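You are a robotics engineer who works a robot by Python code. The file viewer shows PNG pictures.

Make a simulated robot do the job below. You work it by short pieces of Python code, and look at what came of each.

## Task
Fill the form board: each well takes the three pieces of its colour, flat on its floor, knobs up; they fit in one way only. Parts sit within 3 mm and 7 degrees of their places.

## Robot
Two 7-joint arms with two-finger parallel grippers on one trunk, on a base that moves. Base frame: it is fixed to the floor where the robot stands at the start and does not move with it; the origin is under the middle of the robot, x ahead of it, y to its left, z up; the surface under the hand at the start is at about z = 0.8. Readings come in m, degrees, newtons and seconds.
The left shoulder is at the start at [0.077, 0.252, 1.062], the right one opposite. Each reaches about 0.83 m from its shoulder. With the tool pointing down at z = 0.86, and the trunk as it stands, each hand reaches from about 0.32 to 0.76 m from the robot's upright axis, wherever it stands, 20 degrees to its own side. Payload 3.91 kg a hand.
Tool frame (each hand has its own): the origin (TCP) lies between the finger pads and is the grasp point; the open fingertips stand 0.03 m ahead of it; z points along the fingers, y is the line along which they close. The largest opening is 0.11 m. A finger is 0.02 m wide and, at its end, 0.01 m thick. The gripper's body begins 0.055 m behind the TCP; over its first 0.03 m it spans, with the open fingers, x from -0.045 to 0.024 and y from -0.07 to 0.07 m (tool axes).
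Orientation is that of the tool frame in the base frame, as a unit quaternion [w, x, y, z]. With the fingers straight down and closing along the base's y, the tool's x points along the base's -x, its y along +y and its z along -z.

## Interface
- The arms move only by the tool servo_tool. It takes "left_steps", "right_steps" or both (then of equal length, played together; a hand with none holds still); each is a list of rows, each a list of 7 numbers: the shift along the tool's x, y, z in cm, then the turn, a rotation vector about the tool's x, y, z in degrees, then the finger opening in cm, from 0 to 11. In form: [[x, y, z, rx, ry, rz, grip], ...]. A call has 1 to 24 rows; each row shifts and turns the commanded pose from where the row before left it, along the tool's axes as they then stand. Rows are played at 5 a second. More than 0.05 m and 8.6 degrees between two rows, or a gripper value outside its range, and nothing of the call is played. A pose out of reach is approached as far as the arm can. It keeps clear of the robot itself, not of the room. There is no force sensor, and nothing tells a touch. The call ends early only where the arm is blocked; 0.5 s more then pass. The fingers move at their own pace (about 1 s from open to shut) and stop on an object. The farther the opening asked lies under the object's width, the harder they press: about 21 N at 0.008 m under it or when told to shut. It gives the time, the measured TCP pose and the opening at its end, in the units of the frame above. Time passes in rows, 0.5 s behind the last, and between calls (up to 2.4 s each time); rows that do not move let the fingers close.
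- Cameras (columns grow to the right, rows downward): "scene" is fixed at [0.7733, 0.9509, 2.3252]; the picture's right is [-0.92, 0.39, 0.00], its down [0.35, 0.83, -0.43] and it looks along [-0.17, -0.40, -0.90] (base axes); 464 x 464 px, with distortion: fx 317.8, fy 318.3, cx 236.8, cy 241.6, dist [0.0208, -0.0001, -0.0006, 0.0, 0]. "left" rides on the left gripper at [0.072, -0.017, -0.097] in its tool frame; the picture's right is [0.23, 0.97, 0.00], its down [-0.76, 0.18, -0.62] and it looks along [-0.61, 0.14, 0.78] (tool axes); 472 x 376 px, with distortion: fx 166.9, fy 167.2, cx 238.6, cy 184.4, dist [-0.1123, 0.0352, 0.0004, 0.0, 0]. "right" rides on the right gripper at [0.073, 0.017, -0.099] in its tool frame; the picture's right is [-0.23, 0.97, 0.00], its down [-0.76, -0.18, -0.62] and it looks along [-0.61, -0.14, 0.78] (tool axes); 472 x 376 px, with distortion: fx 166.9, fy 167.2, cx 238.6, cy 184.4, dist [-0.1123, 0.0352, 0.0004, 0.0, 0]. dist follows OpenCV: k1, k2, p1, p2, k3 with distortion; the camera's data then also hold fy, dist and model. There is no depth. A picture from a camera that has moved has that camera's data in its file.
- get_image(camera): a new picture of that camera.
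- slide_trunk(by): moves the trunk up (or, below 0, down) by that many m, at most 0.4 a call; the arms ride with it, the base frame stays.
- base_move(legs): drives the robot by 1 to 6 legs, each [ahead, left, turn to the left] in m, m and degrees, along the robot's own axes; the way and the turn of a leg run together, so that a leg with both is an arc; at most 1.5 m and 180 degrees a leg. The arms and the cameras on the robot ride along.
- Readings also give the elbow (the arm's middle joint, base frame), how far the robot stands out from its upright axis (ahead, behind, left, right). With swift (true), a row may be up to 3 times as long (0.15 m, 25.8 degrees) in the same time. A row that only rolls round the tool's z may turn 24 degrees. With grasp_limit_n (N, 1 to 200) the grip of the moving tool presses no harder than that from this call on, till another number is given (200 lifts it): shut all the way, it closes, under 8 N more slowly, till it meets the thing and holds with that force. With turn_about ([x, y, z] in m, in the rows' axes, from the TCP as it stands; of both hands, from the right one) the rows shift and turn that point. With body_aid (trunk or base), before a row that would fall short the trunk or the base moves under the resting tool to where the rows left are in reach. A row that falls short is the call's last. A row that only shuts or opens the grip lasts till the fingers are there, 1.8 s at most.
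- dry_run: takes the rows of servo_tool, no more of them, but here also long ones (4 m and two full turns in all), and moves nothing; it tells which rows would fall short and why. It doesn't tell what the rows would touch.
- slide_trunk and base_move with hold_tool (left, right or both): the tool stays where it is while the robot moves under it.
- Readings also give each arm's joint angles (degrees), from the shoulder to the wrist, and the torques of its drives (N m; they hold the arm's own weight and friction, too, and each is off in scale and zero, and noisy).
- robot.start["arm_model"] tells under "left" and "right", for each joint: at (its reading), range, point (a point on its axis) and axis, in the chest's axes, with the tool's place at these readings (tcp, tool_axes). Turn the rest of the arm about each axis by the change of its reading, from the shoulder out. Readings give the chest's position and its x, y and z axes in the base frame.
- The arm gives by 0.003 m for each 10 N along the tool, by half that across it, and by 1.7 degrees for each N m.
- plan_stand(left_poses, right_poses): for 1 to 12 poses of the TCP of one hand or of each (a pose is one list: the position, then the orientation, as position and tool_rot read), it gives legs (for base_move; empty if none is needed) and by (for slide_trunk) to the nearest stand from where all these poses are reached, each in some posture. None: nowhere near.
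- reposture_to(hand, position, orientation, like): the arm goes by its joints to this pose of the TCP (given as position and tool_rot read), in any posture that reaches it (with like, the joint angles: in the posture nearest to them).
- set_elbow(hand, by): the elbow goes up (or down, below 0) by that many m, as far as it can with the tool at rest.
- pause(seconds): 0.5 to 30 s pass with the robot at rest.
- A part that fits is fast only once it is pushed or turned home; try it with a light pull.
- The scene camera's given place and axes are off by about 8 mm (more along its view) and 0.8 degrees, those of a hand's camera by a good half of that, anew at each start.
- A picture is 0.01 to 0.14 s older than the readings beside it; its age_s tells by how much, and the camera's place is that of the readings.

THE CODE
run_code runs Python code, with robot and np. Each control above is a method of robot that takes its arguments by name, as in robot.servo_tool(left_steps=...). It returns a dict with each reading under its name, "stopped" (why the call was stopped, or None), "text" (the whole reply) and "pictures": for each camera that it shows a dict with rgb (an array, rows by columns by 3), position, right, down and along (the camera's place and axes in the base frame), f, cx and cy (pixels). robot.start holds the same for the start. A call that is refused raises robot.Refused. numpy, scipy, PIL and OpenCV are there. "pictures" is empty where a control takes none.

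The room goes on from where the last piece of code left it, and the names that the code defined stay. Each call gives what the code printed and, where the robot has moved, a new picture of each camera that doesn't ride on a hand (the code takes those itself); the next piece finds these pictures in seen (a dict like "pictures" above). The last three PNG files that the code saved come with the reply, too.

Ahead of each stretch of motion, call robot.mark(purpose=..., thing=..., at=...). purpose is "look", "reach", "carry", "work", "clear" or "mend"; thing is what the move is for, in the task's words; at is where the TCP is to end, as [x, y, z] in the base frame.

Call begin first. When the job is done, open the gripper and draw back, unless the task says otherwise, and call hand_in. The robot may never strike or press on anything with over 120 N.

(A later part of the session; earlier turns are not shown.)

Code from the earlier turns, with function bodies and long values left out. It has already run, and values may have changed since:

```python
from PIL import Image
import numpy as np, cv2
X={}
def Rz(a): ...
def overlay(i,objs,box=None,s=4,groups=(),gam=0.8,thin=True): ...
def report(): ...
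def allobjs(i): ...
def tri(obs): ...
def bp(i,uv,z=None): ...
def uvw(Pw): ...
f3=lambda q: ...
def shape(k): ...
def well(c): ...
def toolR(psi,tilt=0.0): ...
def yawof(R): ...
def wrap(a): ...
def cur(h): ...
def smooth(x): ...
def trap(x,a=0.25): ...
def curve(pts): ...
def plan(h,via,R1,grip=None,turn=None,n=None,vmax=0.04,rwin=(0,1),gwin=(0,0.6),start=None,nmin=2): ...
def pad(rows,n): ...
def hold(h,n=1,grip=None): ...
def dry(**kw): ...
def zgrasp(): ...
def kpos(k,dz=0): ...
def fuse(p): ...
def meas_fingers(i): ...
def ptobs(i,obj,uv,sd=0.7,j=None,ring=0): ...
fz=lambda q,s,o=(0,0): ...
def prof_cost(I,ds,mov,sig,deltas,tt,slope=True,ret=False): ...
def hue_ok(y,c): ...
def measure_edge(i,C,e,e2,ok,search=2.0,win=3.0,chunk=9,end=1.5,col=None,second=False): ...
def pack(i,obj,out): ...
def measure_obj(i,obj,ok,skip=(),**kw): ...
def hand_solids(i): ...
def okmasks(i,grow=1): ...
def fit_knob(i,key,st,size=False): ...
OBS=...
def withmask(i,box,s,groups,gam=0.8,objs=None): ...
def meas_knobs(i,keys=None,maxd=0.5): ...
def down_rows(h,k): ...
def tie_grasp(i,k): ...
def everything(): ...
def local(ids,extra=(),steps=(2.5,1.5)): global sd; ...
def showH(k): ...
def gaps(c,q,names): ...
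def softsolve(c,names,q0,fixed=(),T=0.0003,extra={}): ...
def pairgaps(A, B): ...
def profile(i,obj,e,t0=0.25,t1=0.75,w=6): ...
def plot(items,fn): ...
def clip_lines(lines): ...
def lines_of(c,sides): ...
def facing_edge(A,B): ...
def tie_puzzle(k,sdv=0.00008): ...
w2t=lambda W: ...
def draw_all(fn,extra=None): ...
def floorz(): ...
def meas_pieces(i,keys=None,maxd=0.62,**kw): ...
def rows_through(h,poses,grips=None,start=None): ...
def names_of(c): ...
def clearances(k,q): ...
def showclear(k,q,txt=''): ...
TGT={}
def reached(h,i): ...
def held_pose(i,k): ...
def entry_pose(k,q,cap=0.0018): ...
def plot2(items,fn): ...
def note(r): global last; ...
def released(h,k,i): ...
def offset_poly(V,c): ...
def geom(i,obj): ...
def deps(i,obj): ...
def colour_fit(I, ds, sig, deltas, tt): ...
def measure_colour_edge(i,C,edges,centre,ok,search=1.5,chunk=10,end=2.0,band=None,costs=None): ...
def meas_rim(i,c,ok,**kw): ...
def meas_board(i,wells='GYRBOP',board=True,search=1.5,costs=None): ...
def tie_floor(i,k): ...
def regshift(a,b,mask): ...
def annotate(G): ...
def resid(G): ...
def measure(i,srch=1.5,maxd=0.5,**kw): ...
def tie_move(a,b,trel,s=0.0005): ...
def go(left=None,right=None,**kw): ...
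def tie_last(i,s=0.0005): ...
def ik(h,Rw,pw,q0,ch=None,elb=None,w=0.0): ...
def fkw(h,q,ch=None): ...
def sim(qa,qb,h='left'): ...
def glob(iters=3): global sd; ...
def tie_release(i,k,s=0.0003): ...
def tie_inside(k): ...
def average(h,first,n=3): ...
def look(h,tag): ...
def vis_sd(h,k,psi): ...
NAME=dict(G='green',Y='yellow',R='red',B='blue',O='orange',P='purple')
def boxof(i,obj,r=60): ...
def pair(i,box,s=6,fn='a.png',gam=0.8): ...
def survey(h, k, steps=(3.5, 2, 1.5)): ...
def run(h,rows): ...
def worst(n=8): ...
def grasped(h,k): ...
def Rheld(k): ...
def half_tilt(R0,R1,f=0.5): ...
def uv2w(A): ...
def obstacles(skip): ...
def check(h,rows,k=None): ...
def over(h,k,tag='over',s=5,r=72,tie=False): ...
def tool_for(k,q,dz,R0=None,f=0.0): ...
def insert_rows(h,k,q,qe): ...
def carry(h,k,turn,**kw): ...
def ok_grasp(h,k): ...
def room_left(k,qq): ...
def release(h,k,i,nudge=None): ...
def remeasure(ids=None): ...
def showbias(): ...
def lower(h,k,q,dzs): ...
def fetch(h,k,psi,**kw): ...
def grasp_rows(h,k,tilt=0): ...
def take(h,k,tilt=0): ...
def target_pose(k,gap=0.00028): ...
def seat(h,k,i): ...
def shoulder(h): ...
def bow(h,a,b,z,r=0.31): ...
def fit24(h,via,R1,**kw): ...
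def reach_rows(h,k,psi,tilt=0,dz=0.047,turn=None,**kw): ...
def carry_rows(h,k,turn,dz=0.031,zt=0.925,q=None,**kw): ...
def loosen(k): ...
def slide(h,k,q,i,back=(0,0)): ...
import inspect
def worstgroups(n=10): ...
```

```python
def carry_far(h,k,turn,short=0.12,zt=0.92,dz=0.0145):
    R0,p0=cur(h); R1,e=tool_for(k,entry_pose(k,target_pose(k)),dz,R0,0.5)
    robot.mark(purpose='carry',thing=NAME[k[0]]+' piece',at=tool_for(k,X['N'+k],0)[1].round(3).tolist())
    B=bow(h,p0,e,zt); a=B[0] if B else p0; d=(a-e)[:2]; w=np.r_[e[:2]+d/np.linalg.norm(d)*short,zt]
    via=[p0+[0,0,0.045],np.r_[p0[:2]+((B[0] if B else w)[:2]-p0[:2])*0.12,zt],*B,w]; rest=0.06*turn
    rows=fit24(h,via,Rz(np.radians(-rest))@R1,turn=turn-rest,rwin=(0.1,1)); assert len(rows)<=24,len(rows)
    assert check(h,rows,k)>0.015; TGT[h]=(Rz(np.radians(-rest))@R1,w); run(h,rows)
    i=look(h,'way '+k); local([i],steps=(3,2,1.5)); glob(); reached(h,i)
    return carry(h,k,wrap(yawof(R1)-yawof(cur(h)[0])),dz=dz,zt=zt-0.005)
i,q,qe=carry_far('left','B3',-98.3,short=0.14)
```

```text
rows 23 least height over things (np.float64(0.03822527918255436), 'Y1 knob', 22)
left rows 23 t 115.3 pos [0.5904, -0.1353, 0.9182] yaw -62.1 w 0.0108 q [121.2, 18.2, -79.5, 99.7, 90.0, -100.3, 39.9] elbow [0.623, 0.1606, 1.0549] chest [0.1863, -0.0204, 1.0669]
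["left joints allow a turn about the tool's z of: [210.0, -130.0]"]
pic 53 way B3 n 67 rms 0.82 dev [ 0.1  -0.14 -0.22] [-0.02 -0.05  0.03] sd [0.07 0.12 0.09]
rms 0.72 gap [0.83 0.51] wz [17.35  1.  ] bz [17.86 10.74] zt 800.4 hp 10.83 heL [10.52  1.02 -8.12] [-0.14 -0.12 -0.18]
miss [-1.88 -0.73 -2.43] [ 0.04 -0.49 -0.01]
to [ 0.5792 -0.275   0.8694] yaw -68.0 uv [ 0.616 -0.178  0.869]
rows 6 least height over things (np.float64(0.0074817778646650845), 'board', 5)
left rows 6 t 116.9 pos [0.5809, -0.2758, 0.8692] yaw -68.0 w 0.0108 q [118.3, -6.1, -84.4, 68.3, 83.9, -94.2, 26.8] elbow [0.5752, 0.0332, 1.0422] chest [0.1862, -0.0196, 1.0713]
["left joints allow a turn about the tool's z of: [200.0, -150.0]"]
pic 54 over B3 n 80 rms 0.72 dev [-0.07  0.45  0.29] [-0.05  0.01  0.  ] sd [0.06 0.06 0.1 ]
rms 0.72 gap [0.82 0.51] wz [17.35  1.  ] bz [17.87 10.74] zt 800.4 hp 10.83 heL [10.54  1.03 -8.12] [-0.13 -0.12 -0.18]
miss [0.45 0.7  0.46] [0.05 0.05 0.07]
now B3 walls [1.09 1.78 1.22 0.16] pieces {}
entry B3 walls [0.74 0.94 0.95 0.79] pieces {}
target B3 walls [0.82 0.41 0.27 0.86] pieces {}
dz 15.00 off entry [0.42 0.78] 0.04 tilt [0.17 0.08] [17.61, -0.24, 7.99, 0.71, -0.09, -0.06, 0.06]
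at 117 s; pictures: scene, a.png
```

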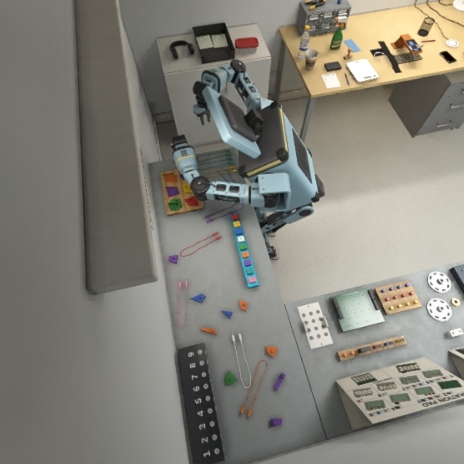

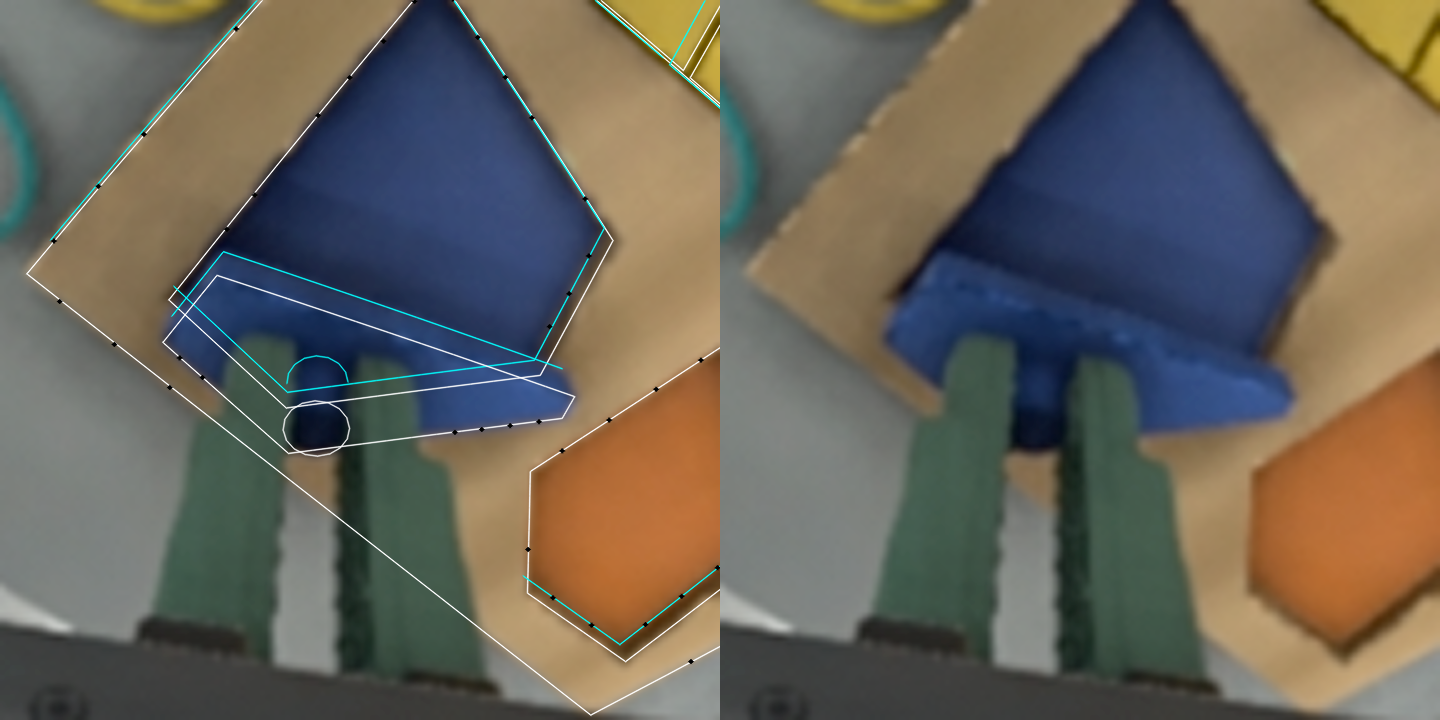

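```python
lower('left','B3',qe,[13.5,11.5,9.3,8.0])
i,q,qe=over('left','B3','low',6,60)
```

```text
correction [-0.42 -0.78] yaw -0.04
left rows 4 t 118.0 pos [0.5788, -0.2742, 0.8636] yaw -67.8 w 0.0108 q [117.6, -6.2, -84.8, 68.2, 83.3, -93.7, 26.9] elbow [0.5758, 0.0317, 1.0374] chest [0.1862, -0.0196, 1.0713]
["left joints allow a turn about the tool's z of: [190.0, -150.0]"]
pic 55 low B3 n 80 rms 0.68 dev [-0.09 -0.46 -0.47] [-0.06  0.07  0.01] sd [0.06 0.05 0.1 ]
rms 0.72 gap [0.81 0.52] wz [17.36  1.  ] bz [17.88 10.75] zt 800.4 hp 10.83 heL [10.55  1.04 -8.11] [-0.13 -0.13 -0.18]
miss [-0.48 -0.04 -0.7 ] [ 0.04 -0.02  0.09]
now B3 walls [0.28 0.78 1.25 1.24] pieces {}
entry B3 walls [0.74 0.93 0.95 0.78] pieces {}
target B3 walls [0.82 0.41 0.27 0.86] pieces {}
dz 7.31 off entry [-0.46 -0.02] 0.07 tilt [0.19 0.12] [17.25, -0.27, 8.02, 0.61, -0.11, -0.05, 0.01]
at 118 s; pictures: scene, a.png
```

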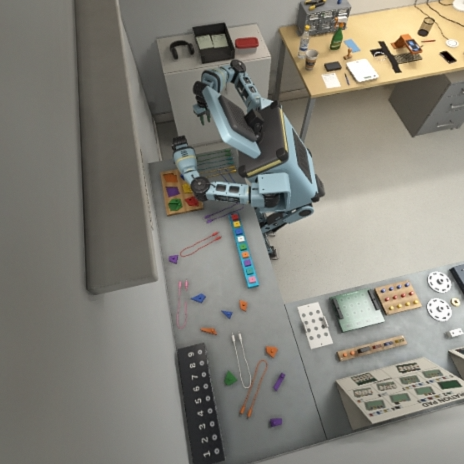

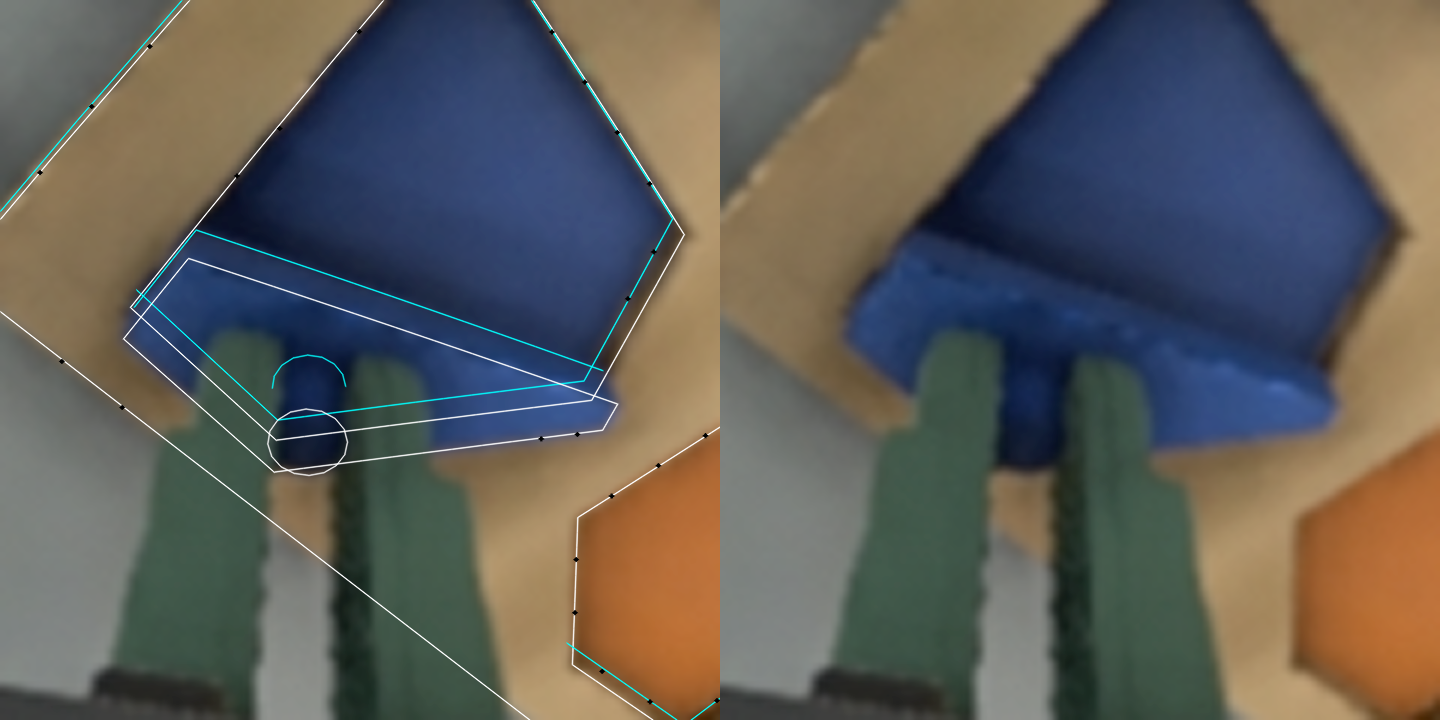

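```python
def finish(h,k,i,q,qe,f=0.7):
    qq,dz=held_pose(i,k); R0,p0=cur(h); up=np.array([0,0,1e-3])
    Re,pe=tool_for(k,qq+f*np.r_[(qe-qq)[:2],0],0,R0); d=q-qq; d[2]=np.radians(wrap(np.degrees(d[2]))); Rt,pt=tool_for(k,qq+d*[0.85,0.85,0.7],0,R0)
    print('entry corr',((pe-p0)[:2]*1000).round(2),'final corr',((pt-p0)[:2]*1000).round(2))
    ps=[(Re,pe+up*5.6),(Re,pe+up*3.5),(Rt,pt+up*1.9),(Rt,pt+up*0.4)]; TGT[h]=ps[-1]; go(**{h:rows_through(h,ps)})
    i,q,qe=over(h,k,'in',6,60); qq,_=held_pose(i,k); print('room left',room_left(k,qq),'at best',room_left(k,q)); return i,q,qe
i,q,qe=finish('left','B3',i,q,qe)
```

```text
entry corr [0.32 0.01] final corr [ 0.42 -0.51]
left rows 4 t 119.1 pos [0.58, -0.2756, 0.8563] yaw -68.2 w 0.0108 q [116.9, -6.3, -85.2, 67.8, 82.8, -93.1, 26.1] elbow [0.5729, 0.0309, 1.0327] chest [0.1863, -0.0195, 1.0713]
["left joints allow a turn about the tool's z of: [190.0, -150.0]"]
pic 56 in B3 n 75 rms 0.69 dev [ 0.09 -0.29  0.11] [-0.07  0.03 -0.04] sd [0.05 0.06 0.1 ]
rms 0.72 gap [0.81 0.52] wz [17.37  1.  ] bz [17.9  10.77] zt 800.4 hp 10.83 heL [10.56  1.05 -8.1 ] [-0.12 -0.14 -0.18]
miss [0.51 0.18 0.2 ] [-0.02  0.04 -0.14]
now B3 walls [1.2  0.74 0.18 0.39] pieces {}
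entry B3 walls [0.73 0.93 0.95 0.78] pieces {}
target B3 walls [0.81 0.41 0.27 0.85] pieces {}
dz 0.59 off entry [ 0.44 -0.37] -0.43 tilt [0.15 0.11] [16.86, -1.18, 7.88, 0.3, -0.16, -0.03, 0.03]
room left {'B1': 1.15, 'B2': 1.18} at best {'B1': 1.22, 'B2': 1.24}
at 119 s; pictures: scene, a.png
```

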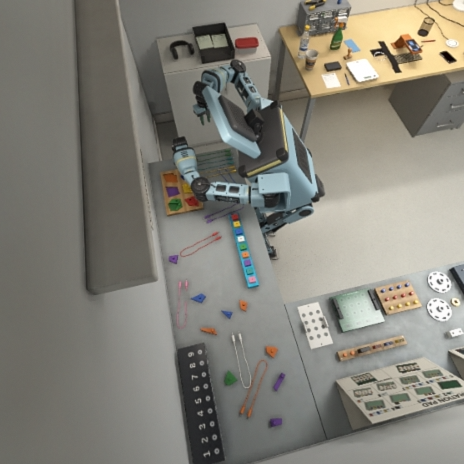

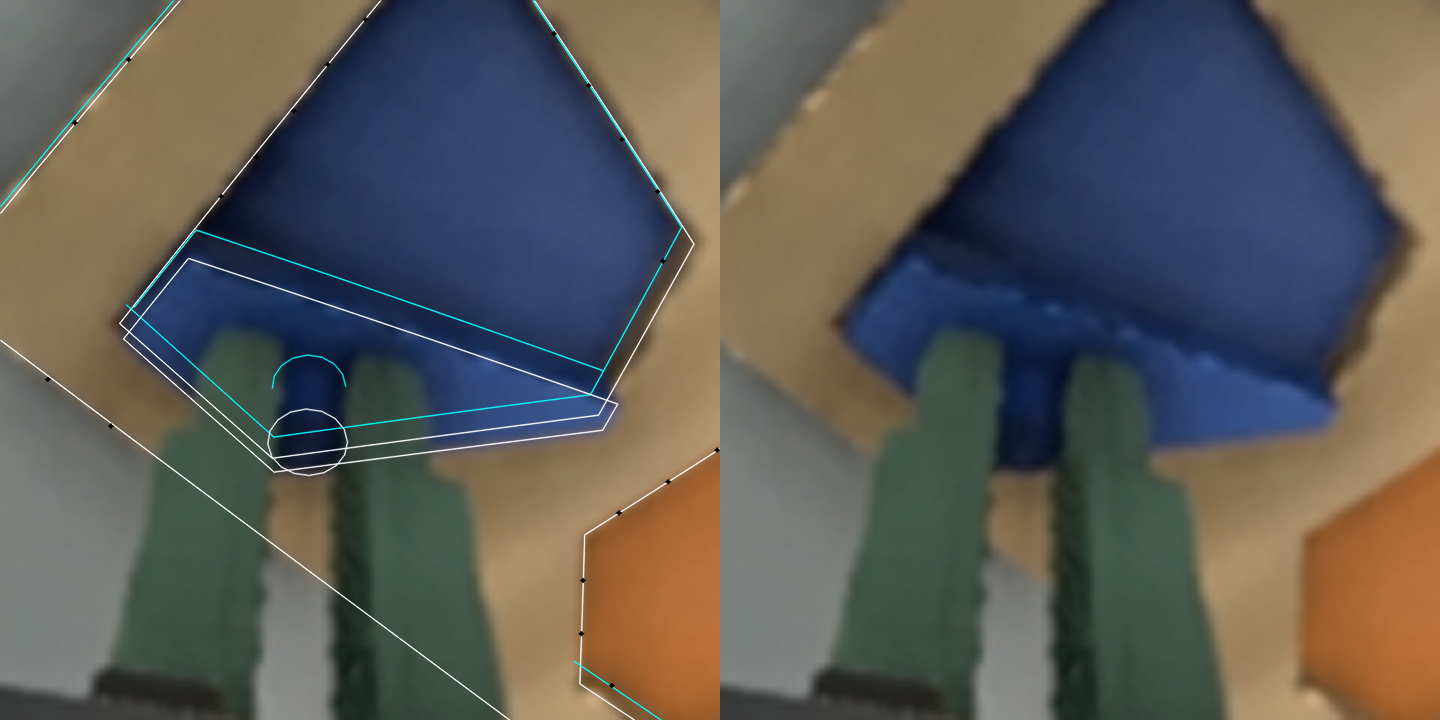

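```python
j=release('left','B3',i)
i=fetch('left','B1',-112)
```

```text
left rows 1 t 119.7 pos [0.58, -0.2756, 0.8561] yaw -68.2 w 0.0197 q [116.9, -6.3, -85.2, 67.8, 82.8, -93.1, 26.1] elbow [0.5729, 0.0309, 1.0327] chest [0.1862, -0.0195, 1.0713]
["left joints allow a turn about the tool's z of: [190.0, -150.0]"]
pic 57 open B3 n 70 rms 0.61 dev [ 0.11 -0.33  0.13] [-0.05  0.03 -0.  ] sd [0.06 0.05 0.1 ]
hand moved on release [-0.02 -0.05 -0.09]
left at B3 walls [1.2  0.74 0.18 0.39] pieces {}
rows 23 least height over things (np.float64(0.0326243153859771), 'B3 knob', 3)
left rows 23 t 124.7 pos [0.7722, 0.474, 0.8915] yaw -112.3 w 0.0299 q [107.5, 84.3, -70.0, 73.3, 87.2, -94.9, -102.9] elbow [0.4638, 0.4952, 1.0583] chest [0.1859, -0.0202, 1.0737]
["left joints allow a turn about the tool's z of: [70.0, -270.0]"]
pic 58 hover B1 n 82 rms 0.71 dev [ 0.23  0.4  -0.06] [-0.01  0.   -0.03] sd [0.12 0.11 0.17]
rms 0.72 gap [0.82 0.46] wz [17.39  1.  ] bz [17.92 10.8 ] zt 800.4 hp 10.84 heL [10.58  1.06 -8.1 ] [-0.12 -0.14 -0.18]
rms 0.86 gap [0.82 0.46] wz [17.42  1.  ] bz [17.96 10.82] zt 800.3 hp 10.88 heL [10.58  1.06 -8.09] [-0.12 -0.15 -0.18]
miss [ 0.29 -0.03 -0.21] [-0.18  0.19 -0.3 ]
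B1 edges [5 2 6 7] rms px 0.08 knob [array([-0.05,  0.11])] T [0.7719 0.4752 0.    ] turn 162.1
at 125 s; pictures: scene, o.png, a.png
```

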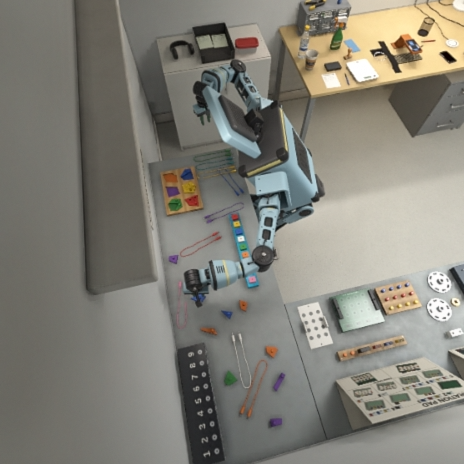

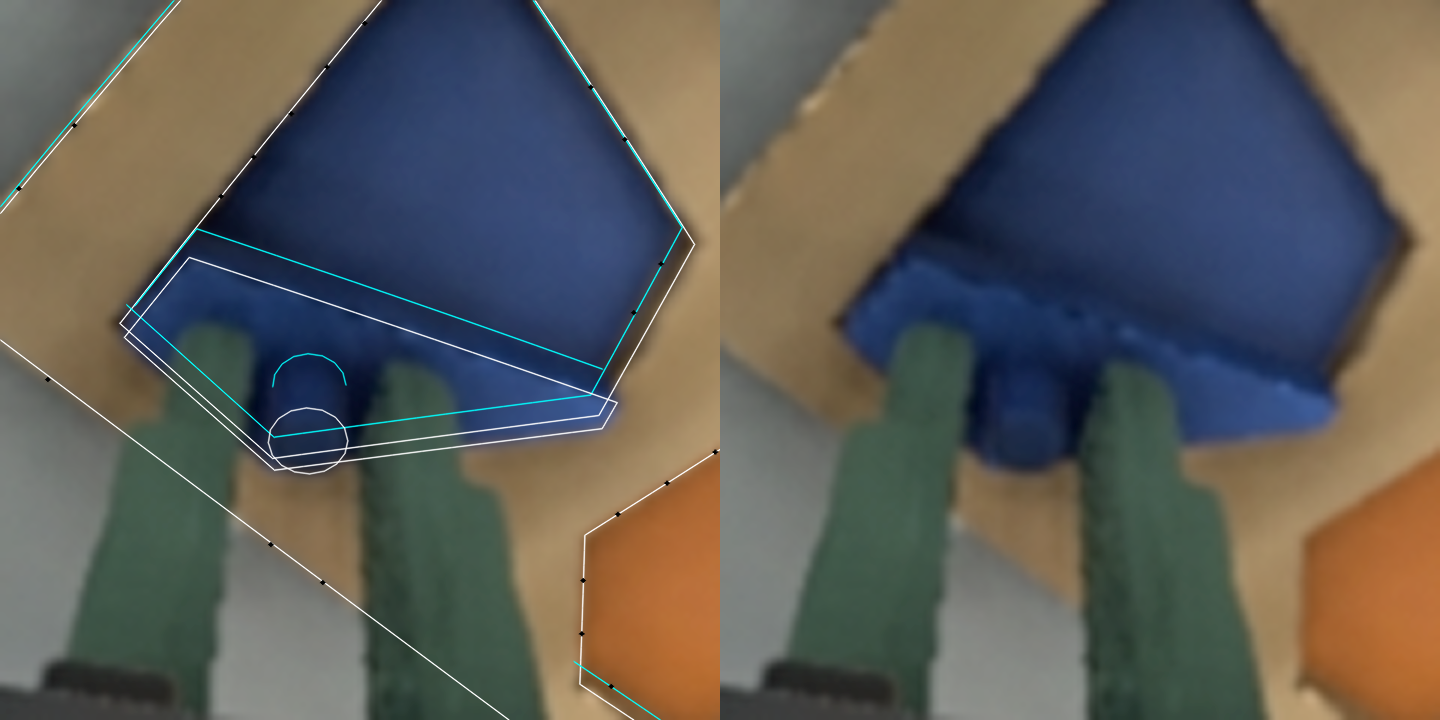

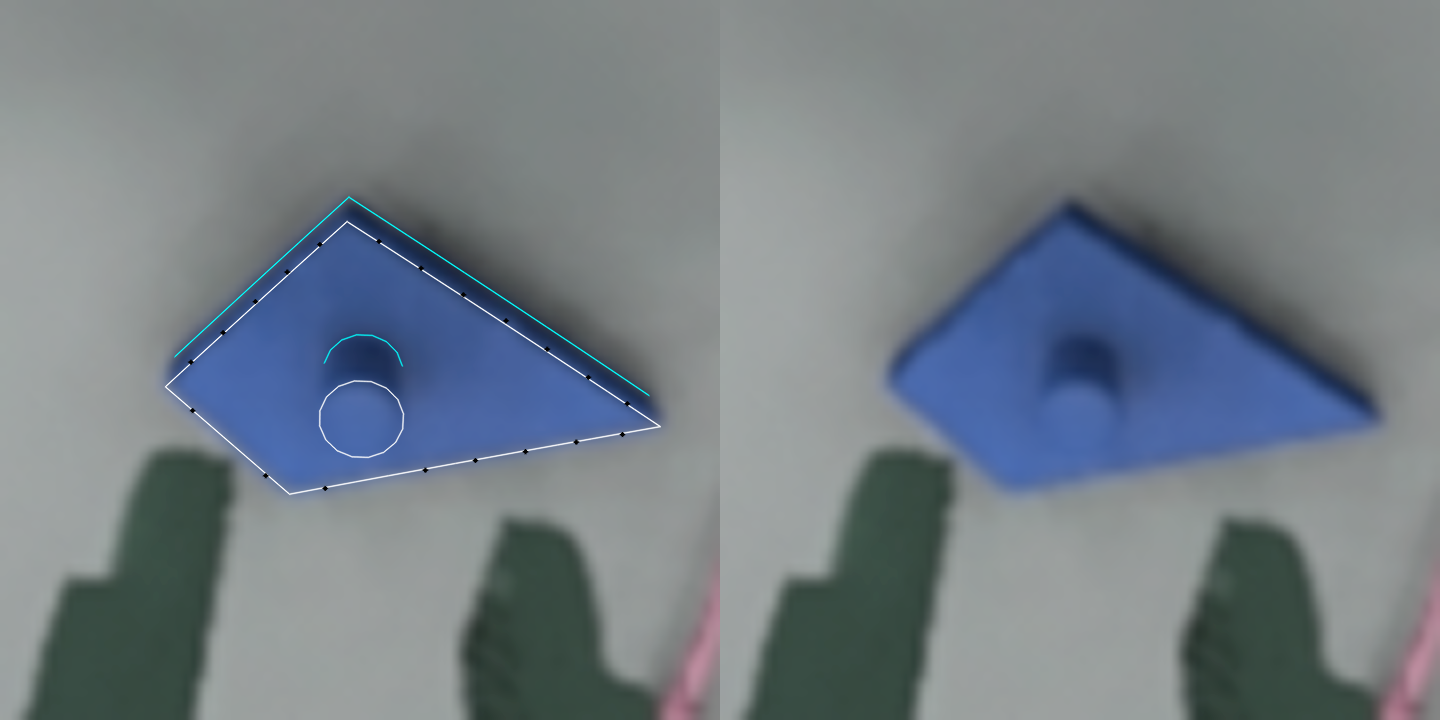

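```python
loosen('B1'); glob()
take('left','B1')
L=carry_rows('left','B1',162.1,dz=0.03); print(len(L),np.linalg.norm(L[:,3:6],axis=1).round(1))
if len(L)<=24: print(dry(left=L))
```

```text
rms 0.72 gap [0.82 0.46] wz [17.39  1.  ] bz [17.93 10.8 ] zt 800.4 hp 10.84 heL [10.58  1.06 -8.1 ] [-0.12 -0.14 -0.18]
left correction [  0.7   1.2 -47.1]
left rows 6 t 126.5 pos [0.7721, 0.4745, 0.843] yaw -112.3 w 0.0106 q [101.9, 84.1, -72.1, 72.9, 88.9, -87.4, -103.1] elbow [0.4608, 0.4977, 1.0512] chest [0.1859, -0.0203, 1.0737]
["left joints allow a turn about the tool's z of: [70.0, -270.0]"]
pic 59 grasp B1 n 73 rms 0.92 dev [-0.34  0.76 -0.45] [0.   0.02 0.03] sd [0.22 0.1  0.3 ]
rms 0.72 gap [0.82 0.44] wz [17.4  1. ] bz [17.93 10.8 ] zt 800.4 hp 10.86 heL [10.59  1.07 -8.1 ] [-0.12 -0.14 -0.18]
miss [-0.61 -0.69 -0.69] [-0.14  0.28  0.  ]
HB1 [ 1.67  0.19 42.83] [112.38  -0.25   0.13] sd [0.42 0.32 0.37] [0.22 0.15 0.16]
turned in the grip by 0.06 width 0.0106
to [ 0.5953 -0.2349  0.884 ] yaw 49.6 uv [ 0.625 -0.136  0.884]
rows 22 least height over things (np.float64(0.019603552307440042), 'B3', 21)
22 [0.  0.9 7.2 8.4 8.4 8.4 8.4 8.4 8.4 8.4 8.4 8.4 8.4 8.4 8.4 8.4 8.4 8.4 8.4 8.4 8.2 2.5]
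every row is in reach
at 127 s; pictures: scene, g.png
```

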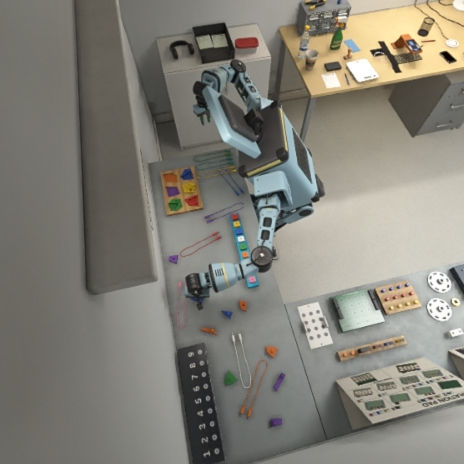

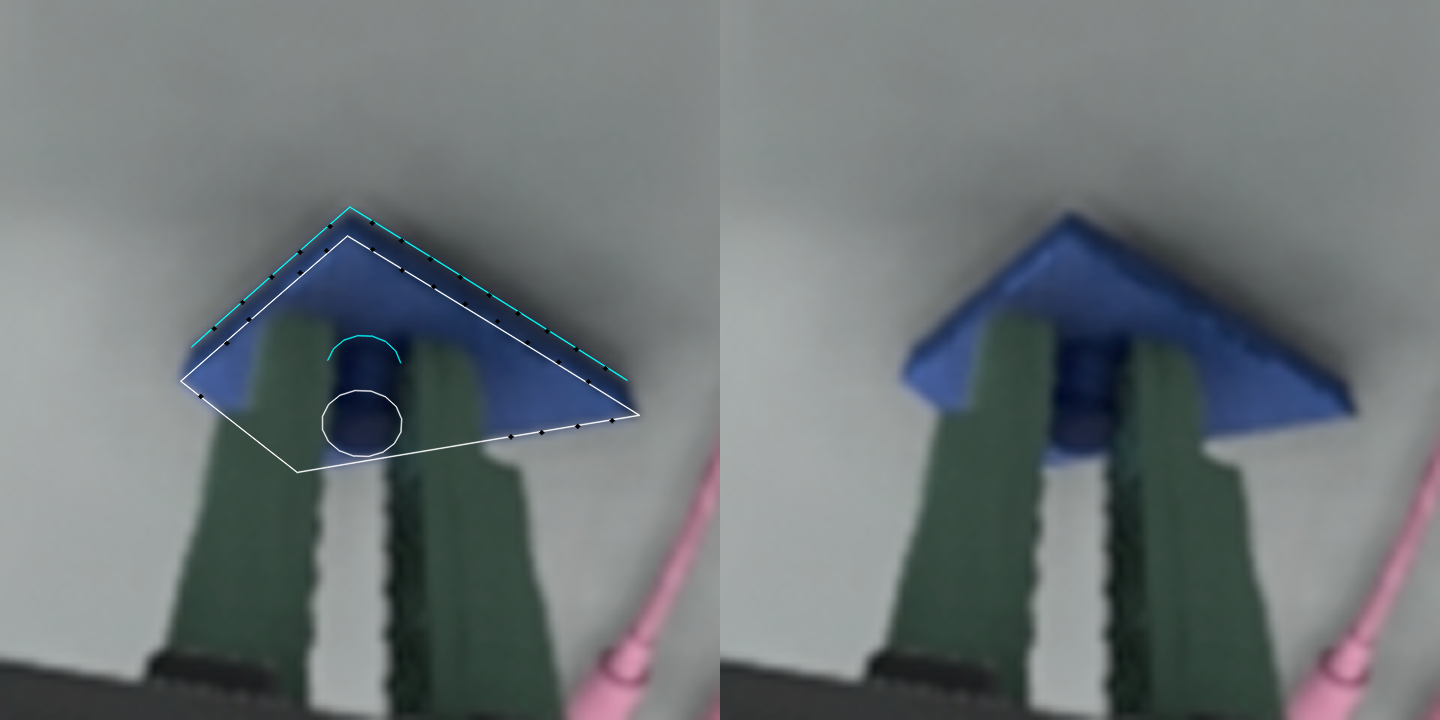

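```python
i,q,qe=carry('left','B1',162.1,dz=0.03)
```

```text
to [ 0.5953 -0.2349  0.884 ] yaw 49.6 uv [ 0.625 -0.136  0.884]
rows 22 least height over things (np.float64(0.019603552307440042), 'B3', 21)
left rows 22 t 131.2 pos [0.5983, -0.2346, 0.8824] yaw 49.8 w 0.0106 q [116.2, 0.9, -80.1, 75.9, 81.8, -98.2, 144.4] elbow [0.5915, 0.0677, 1.033] chest [0.1849, -0.0199, 1.075]
["left joints allow a turn about the tool's z of: [310.0, -30.0]"]
pic 60 over B1 n 63 rms 0.89 dev [ 0.6  -0.78 -0.14] [-0.01 -0.03  0.04] sd [0.08 0.07 0.09]
rms 0.73 gap [0.82 0.44] wz [17.39  1.  ] bz [17.94 10.79] zt 800.4 hp 10.87 heL [10.59  1.07 -8.11] [-0.12 -0.14 -0.18]
miss [ 2.88 -0.73 -1.08] [ 0.29 -0.14  0.21]
now B1 walls [ 3.96  3.93 -1.58  0.71] pieces {'B3': -0.49}
entry B1 walls [0.94 1.16 0.92] pieces {'B3': 0.87}
target B1 walls [1.63 0.28 0.28] pieces {'B3': 1.15}
dz 28.98 off entry [ 3.05 -0.57] 0.15 tilt [0.   0.22] [17.95, -0.67, 8.34, 0.63, -0.15, -0.15, 0.03]
at 131 s; pictures: scene, a.png
```

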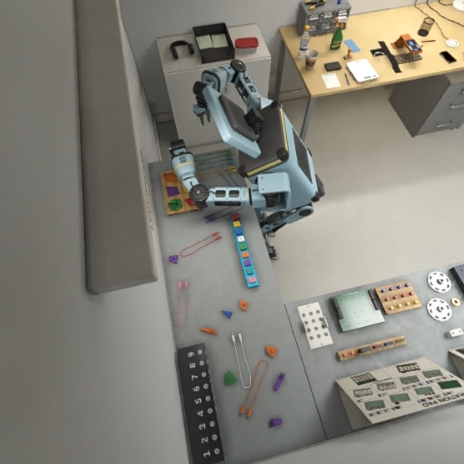

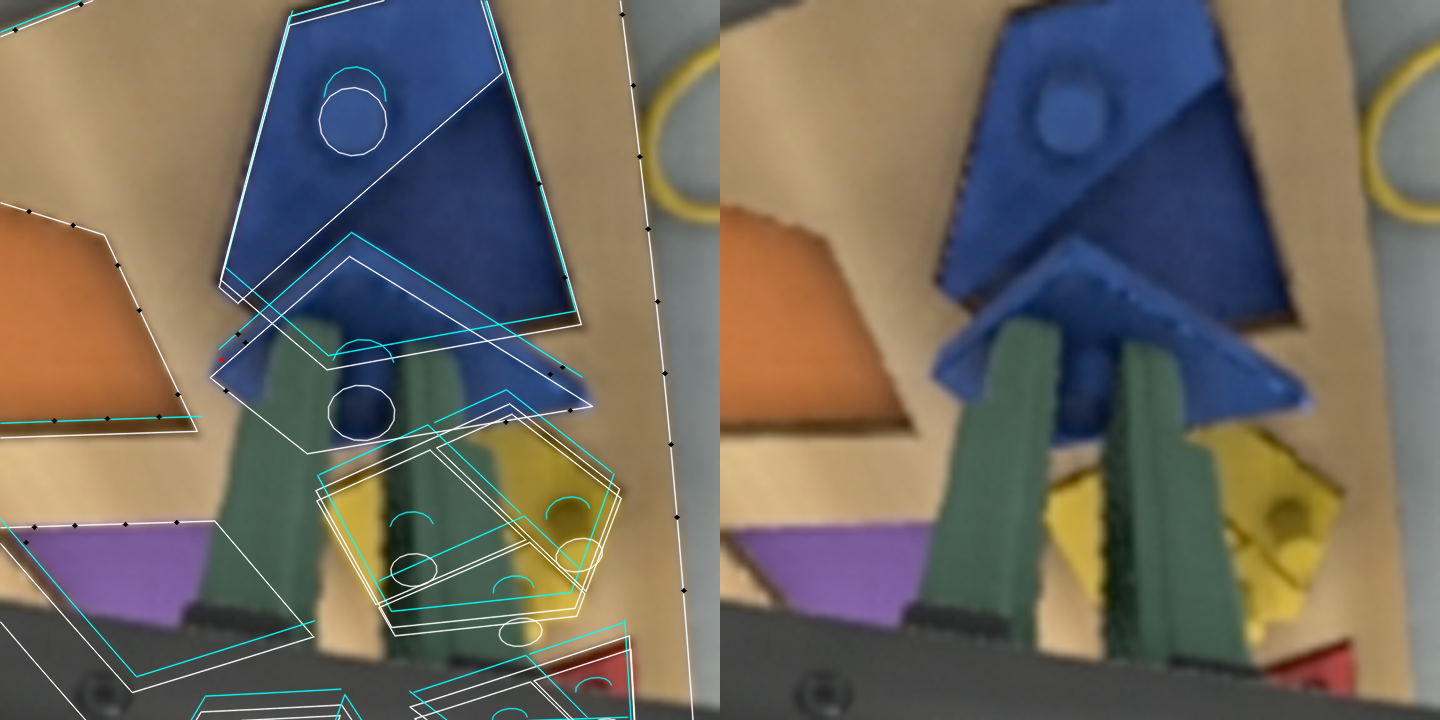

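```python
lower('left','B1',qe,[25,19,14.5,12.6])
i,q,qe=over('left','B1','low',6,60)
```

```text
correction [-3.05  0.57] yaw -0.15
left rows 4 t 132.3 pos [0.5938, -0.2345, 0.866] yaw 49.5 w 0.0106 q [116.4, 1.3, -82.4, 76.9, 82.4, -96.1, 145.1] elbow [0.5953, 0.0725, 1.0295] chest [0.1866, -0.02, 1.0687]
["left joints allow a turn about the tool's z of: [310.0, -30.0]"]
pic 61 low B1 n 61 rms 0.83 dev [ 0.18 -0.44 -0.05] [-0.   -0.03  0.05] sd [0.06 0.06 0.09]
rms 0.73 gap [0.83 0.44] wz [17.37  1.  ] bz [17.94 10.77] zt 800.4 hp 10.87 heL [10.59  1.07 -8.11] [-0.12 -0.14 -0.18]
miss [-0.84  0.03 -1.32] [ 0.09 -0.06 -0.08]
now B1 walls [0.16 1.89 1.01] pieces {'B3': 1.16}
entry B1 walls [0.93 1.16 0.92] pieces {'B3': 0.87}
target B1 walls [1.62 0.28 0.28] pieces {'B3': 1.15}
dz 11.36 off entry [-0.8   0.07] -0.08 tilt [0.07 0.31] [17.79, -1.15, 8.34, 0.52, -0.15, -0.05, 0.09]
at 132 s; pictures: scene, a.png
```

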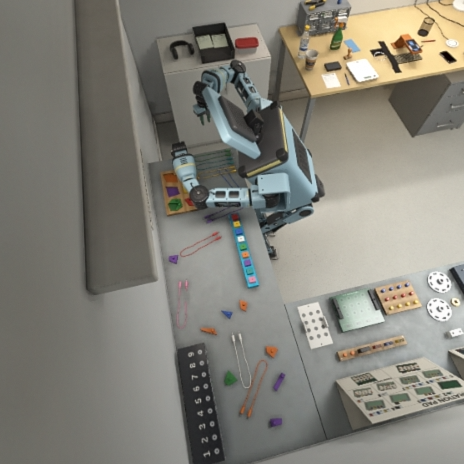

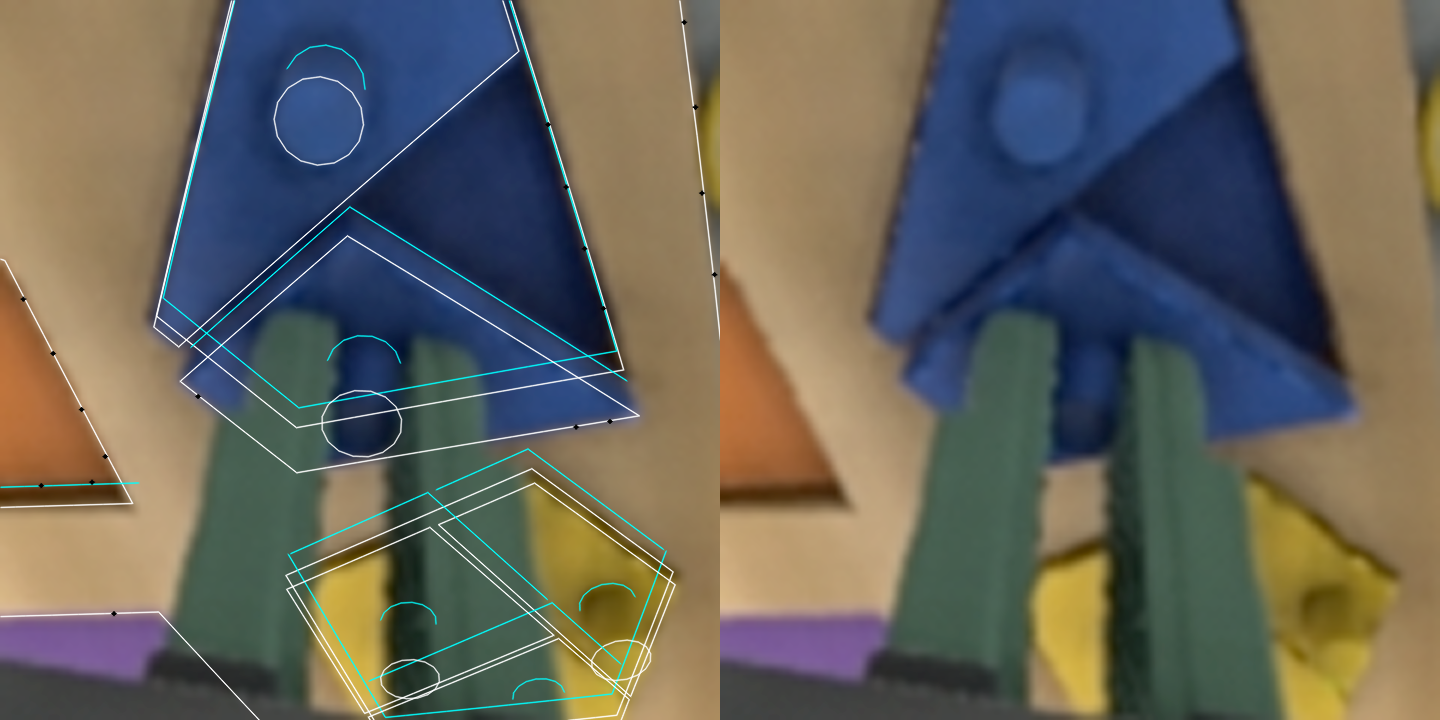

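```python
def finish(h,k,i,q,qe,f=0.85):
    qq,dz=held_pose(i,k); R0,p0=cur(h); up=np.array([0,0,1e-3])
    Re,pe=tool_for(k,qq+f*np.r_[(qe-qq)[:2],0],0,R0); d=q-qq; d[2]=np.radians(wrap(np.degrees(d[2]))); Rt,pt=tool_for(k,qq+d*[0.85,0.85,0.7],0,R0)
    print('entry corr',((pe-p0)[:2]*1000).round(2),'final corr',((pt-p0)[:2]*1000).round(2))
    ps=([(Re,pe+up*9.2)] if dz>0.0095 else [])+[(Re,pe+up*6.2),(Re,pe+up*3.6),(Rt,pt+up*1.9),(Rt,pt+up*0.4)]; TGT[h]=ps[-1]; go(**{h:rows_through(h,ps)})
    i,q,qe=over(h,k,'in',6,60); qq,_=held_pose(i,k); print('room left',room_left(k,qq),'at best',room_left(k,q)); return i,q,qe
i,q,qe=finish('left','B1',i,q,qe)
```

```text
entry corr [ 0.68 -0.06] final corr [1.33 0.38]
left rows 5 t 133.7 pos [0.5962, -0.2353, 0.8557] yaw 49.7 w 0.0106 q [115.4, 1.7, -82.7, 77.0, 81.5, -95.1, 144.9] elbow [0.5942, 0.0738, 1.0227] chest [0.1865, -0.0202, 1.0687]
["left joints allow a turn about the tool's z of: [310.0, -30.0]"]
pic 62 in B1 n 51 rms 0.97 dev [-0.26  0.03 -0.16] [ 0.03 -0.02  0.02] sd [0.06 0.06 0.09]
rms 0.73 gap [0.83 0.43] wz [17.36  1.  ] bz [17.94 10.76] zt 800.4 hp 10.87 heL [10.6   1.07 -8.11] [-0.12 -0.14 -0.18]
miss [ 0.28 -0.18  1.04] [-0.39  0.09 -0.03]
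now B1 walls [1.67 0.46 0.74] pieces {'B3': 0.67}
entry B1 walls [0.93 1.16 0.92] pieces {'B3': 0.87}
target B1 walls [1.62 0.28 0.28] pieces {'B3': 1.15}
dz 1.46 off entry [ 0.74 -0.02] -0.00 tilt [-0.02 -0.08] [16.45, 0.72, 7.84, 0.51, -0.34, -0.56, 0.05]
room left {'B2': 0.88} at best {'B2': 0.97}
at 134 s; pictures: scene, a.png
```

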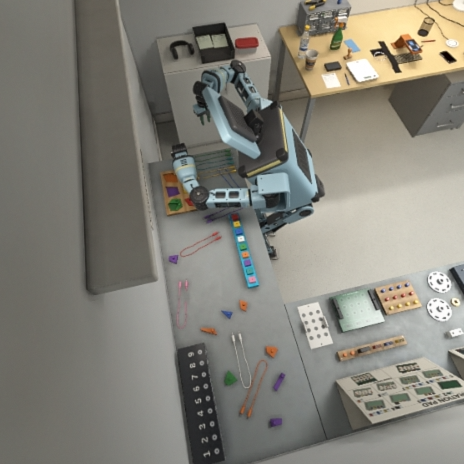

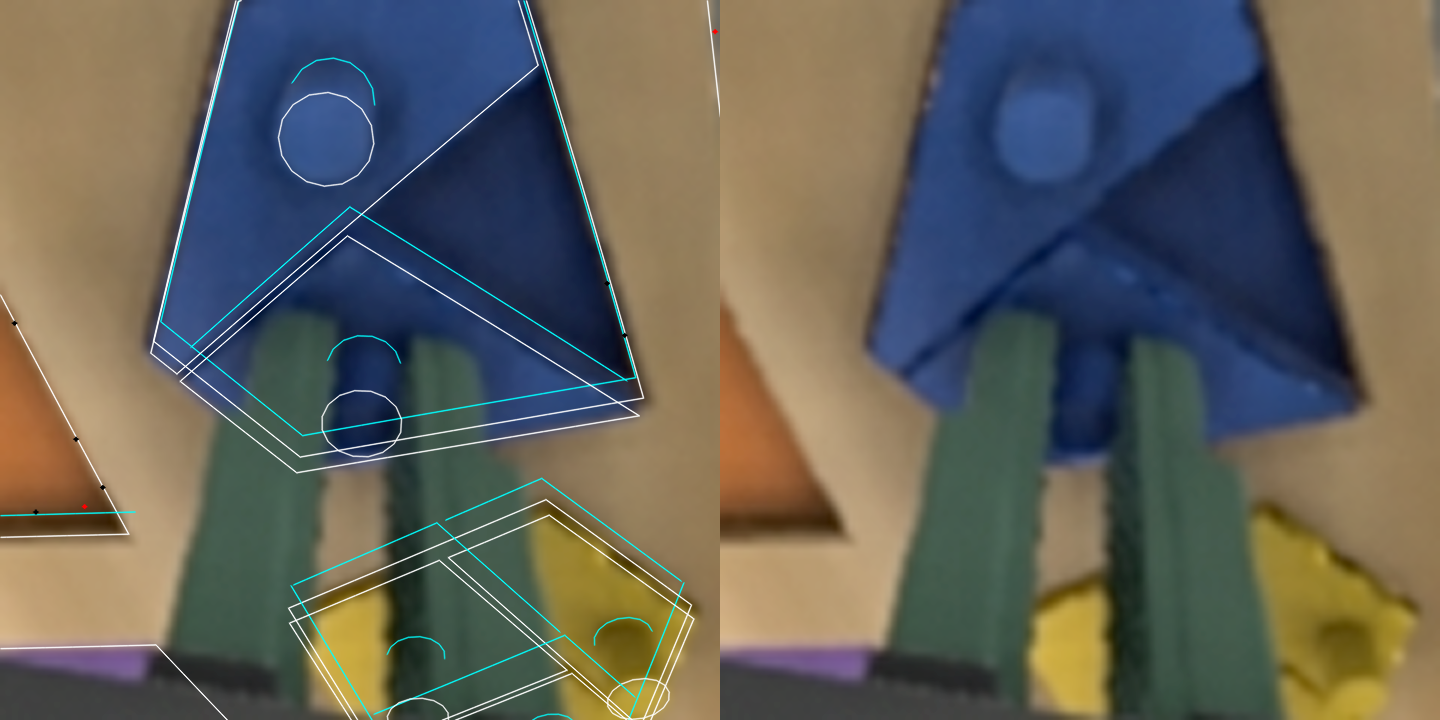

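```python
j=release('left','B1',i)
print(np.degrees(X['NB2'][2]))
i=fetch('left','B2',-130,turn=-179.7)
```

```text
left rows 1 t 134.8 pos [0.5966, -0.2348, 0.8554] yaw 49.6 w 0.0196 q [115.4, 1.8, -82.7, 77.1, 81.5, -95.1, 144.8] elbow [0.5942, 0.0738, 1.0227] chest [0.1866, -0.02, 1.0687]
["left joints allow a turn about the tool's z of: [310.0, -30.0]"]
pic 63 open B1 n 52 rms 0.89 dev [-0.18  0.04 -0.31] [ 0.02 -0.03  0.03] sd [0.06 0.05 0.09]
hand moved on release [ 0.45  0.66 -0.47]
left at B1 walls [1.67 0.46 0.74] pieces {'B3': 0.67}
-207.73299131856209
rows 27 least height over things (np.float64(0.03178600228234629), 'B1 knob', 3)
left rows 27 t 141.2 pos [0.6721, 0.6031, 0.8944] yaw -129.9 w 0.0303 q [112.4, 102.0, -79.6, 73.8, 91.5, -91.5, -137.2] elbow [0.3724, 0.5334, 1.0768] chest [0.1864, -0.0207, 1.0734]
["left joints allow a turn about the tool's z of: [30.0, -310.0]"]
pic 64 hover B2 n 55 rms 0.76 dev [-0.26 -0.24  0.14] [ 0.    0.01 -0.04] sd [0.11 0.1  0.17]
rms 0.73 gap [0.83 0.45] wz [17.35  1.  ] bz [17.94 10.74] zt 800.4 hp 10.87 heL [10.6   1.07 -8.1 ] [-0.12 -0.15 -0.18]
rms 0.87 gap [0.84 0.46] wz [17.39  1.  ] bz [17.97 10.77] zt 800.3 hp 10.91 heL [10.6   1.07 -8.09] [-0.12 -0.15 -0.17]
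miss [-1.03 -0.8   2.99] [ 0.21  0.17 -0.01]
B2 edges [4 5 7] rms px 0.09 knob [array([-0.07,  0.  ])] T [ 0.6731  0.6037 -0.    ] turn 152.3
at 141 s; pictures: scene, o.png, a.png
```

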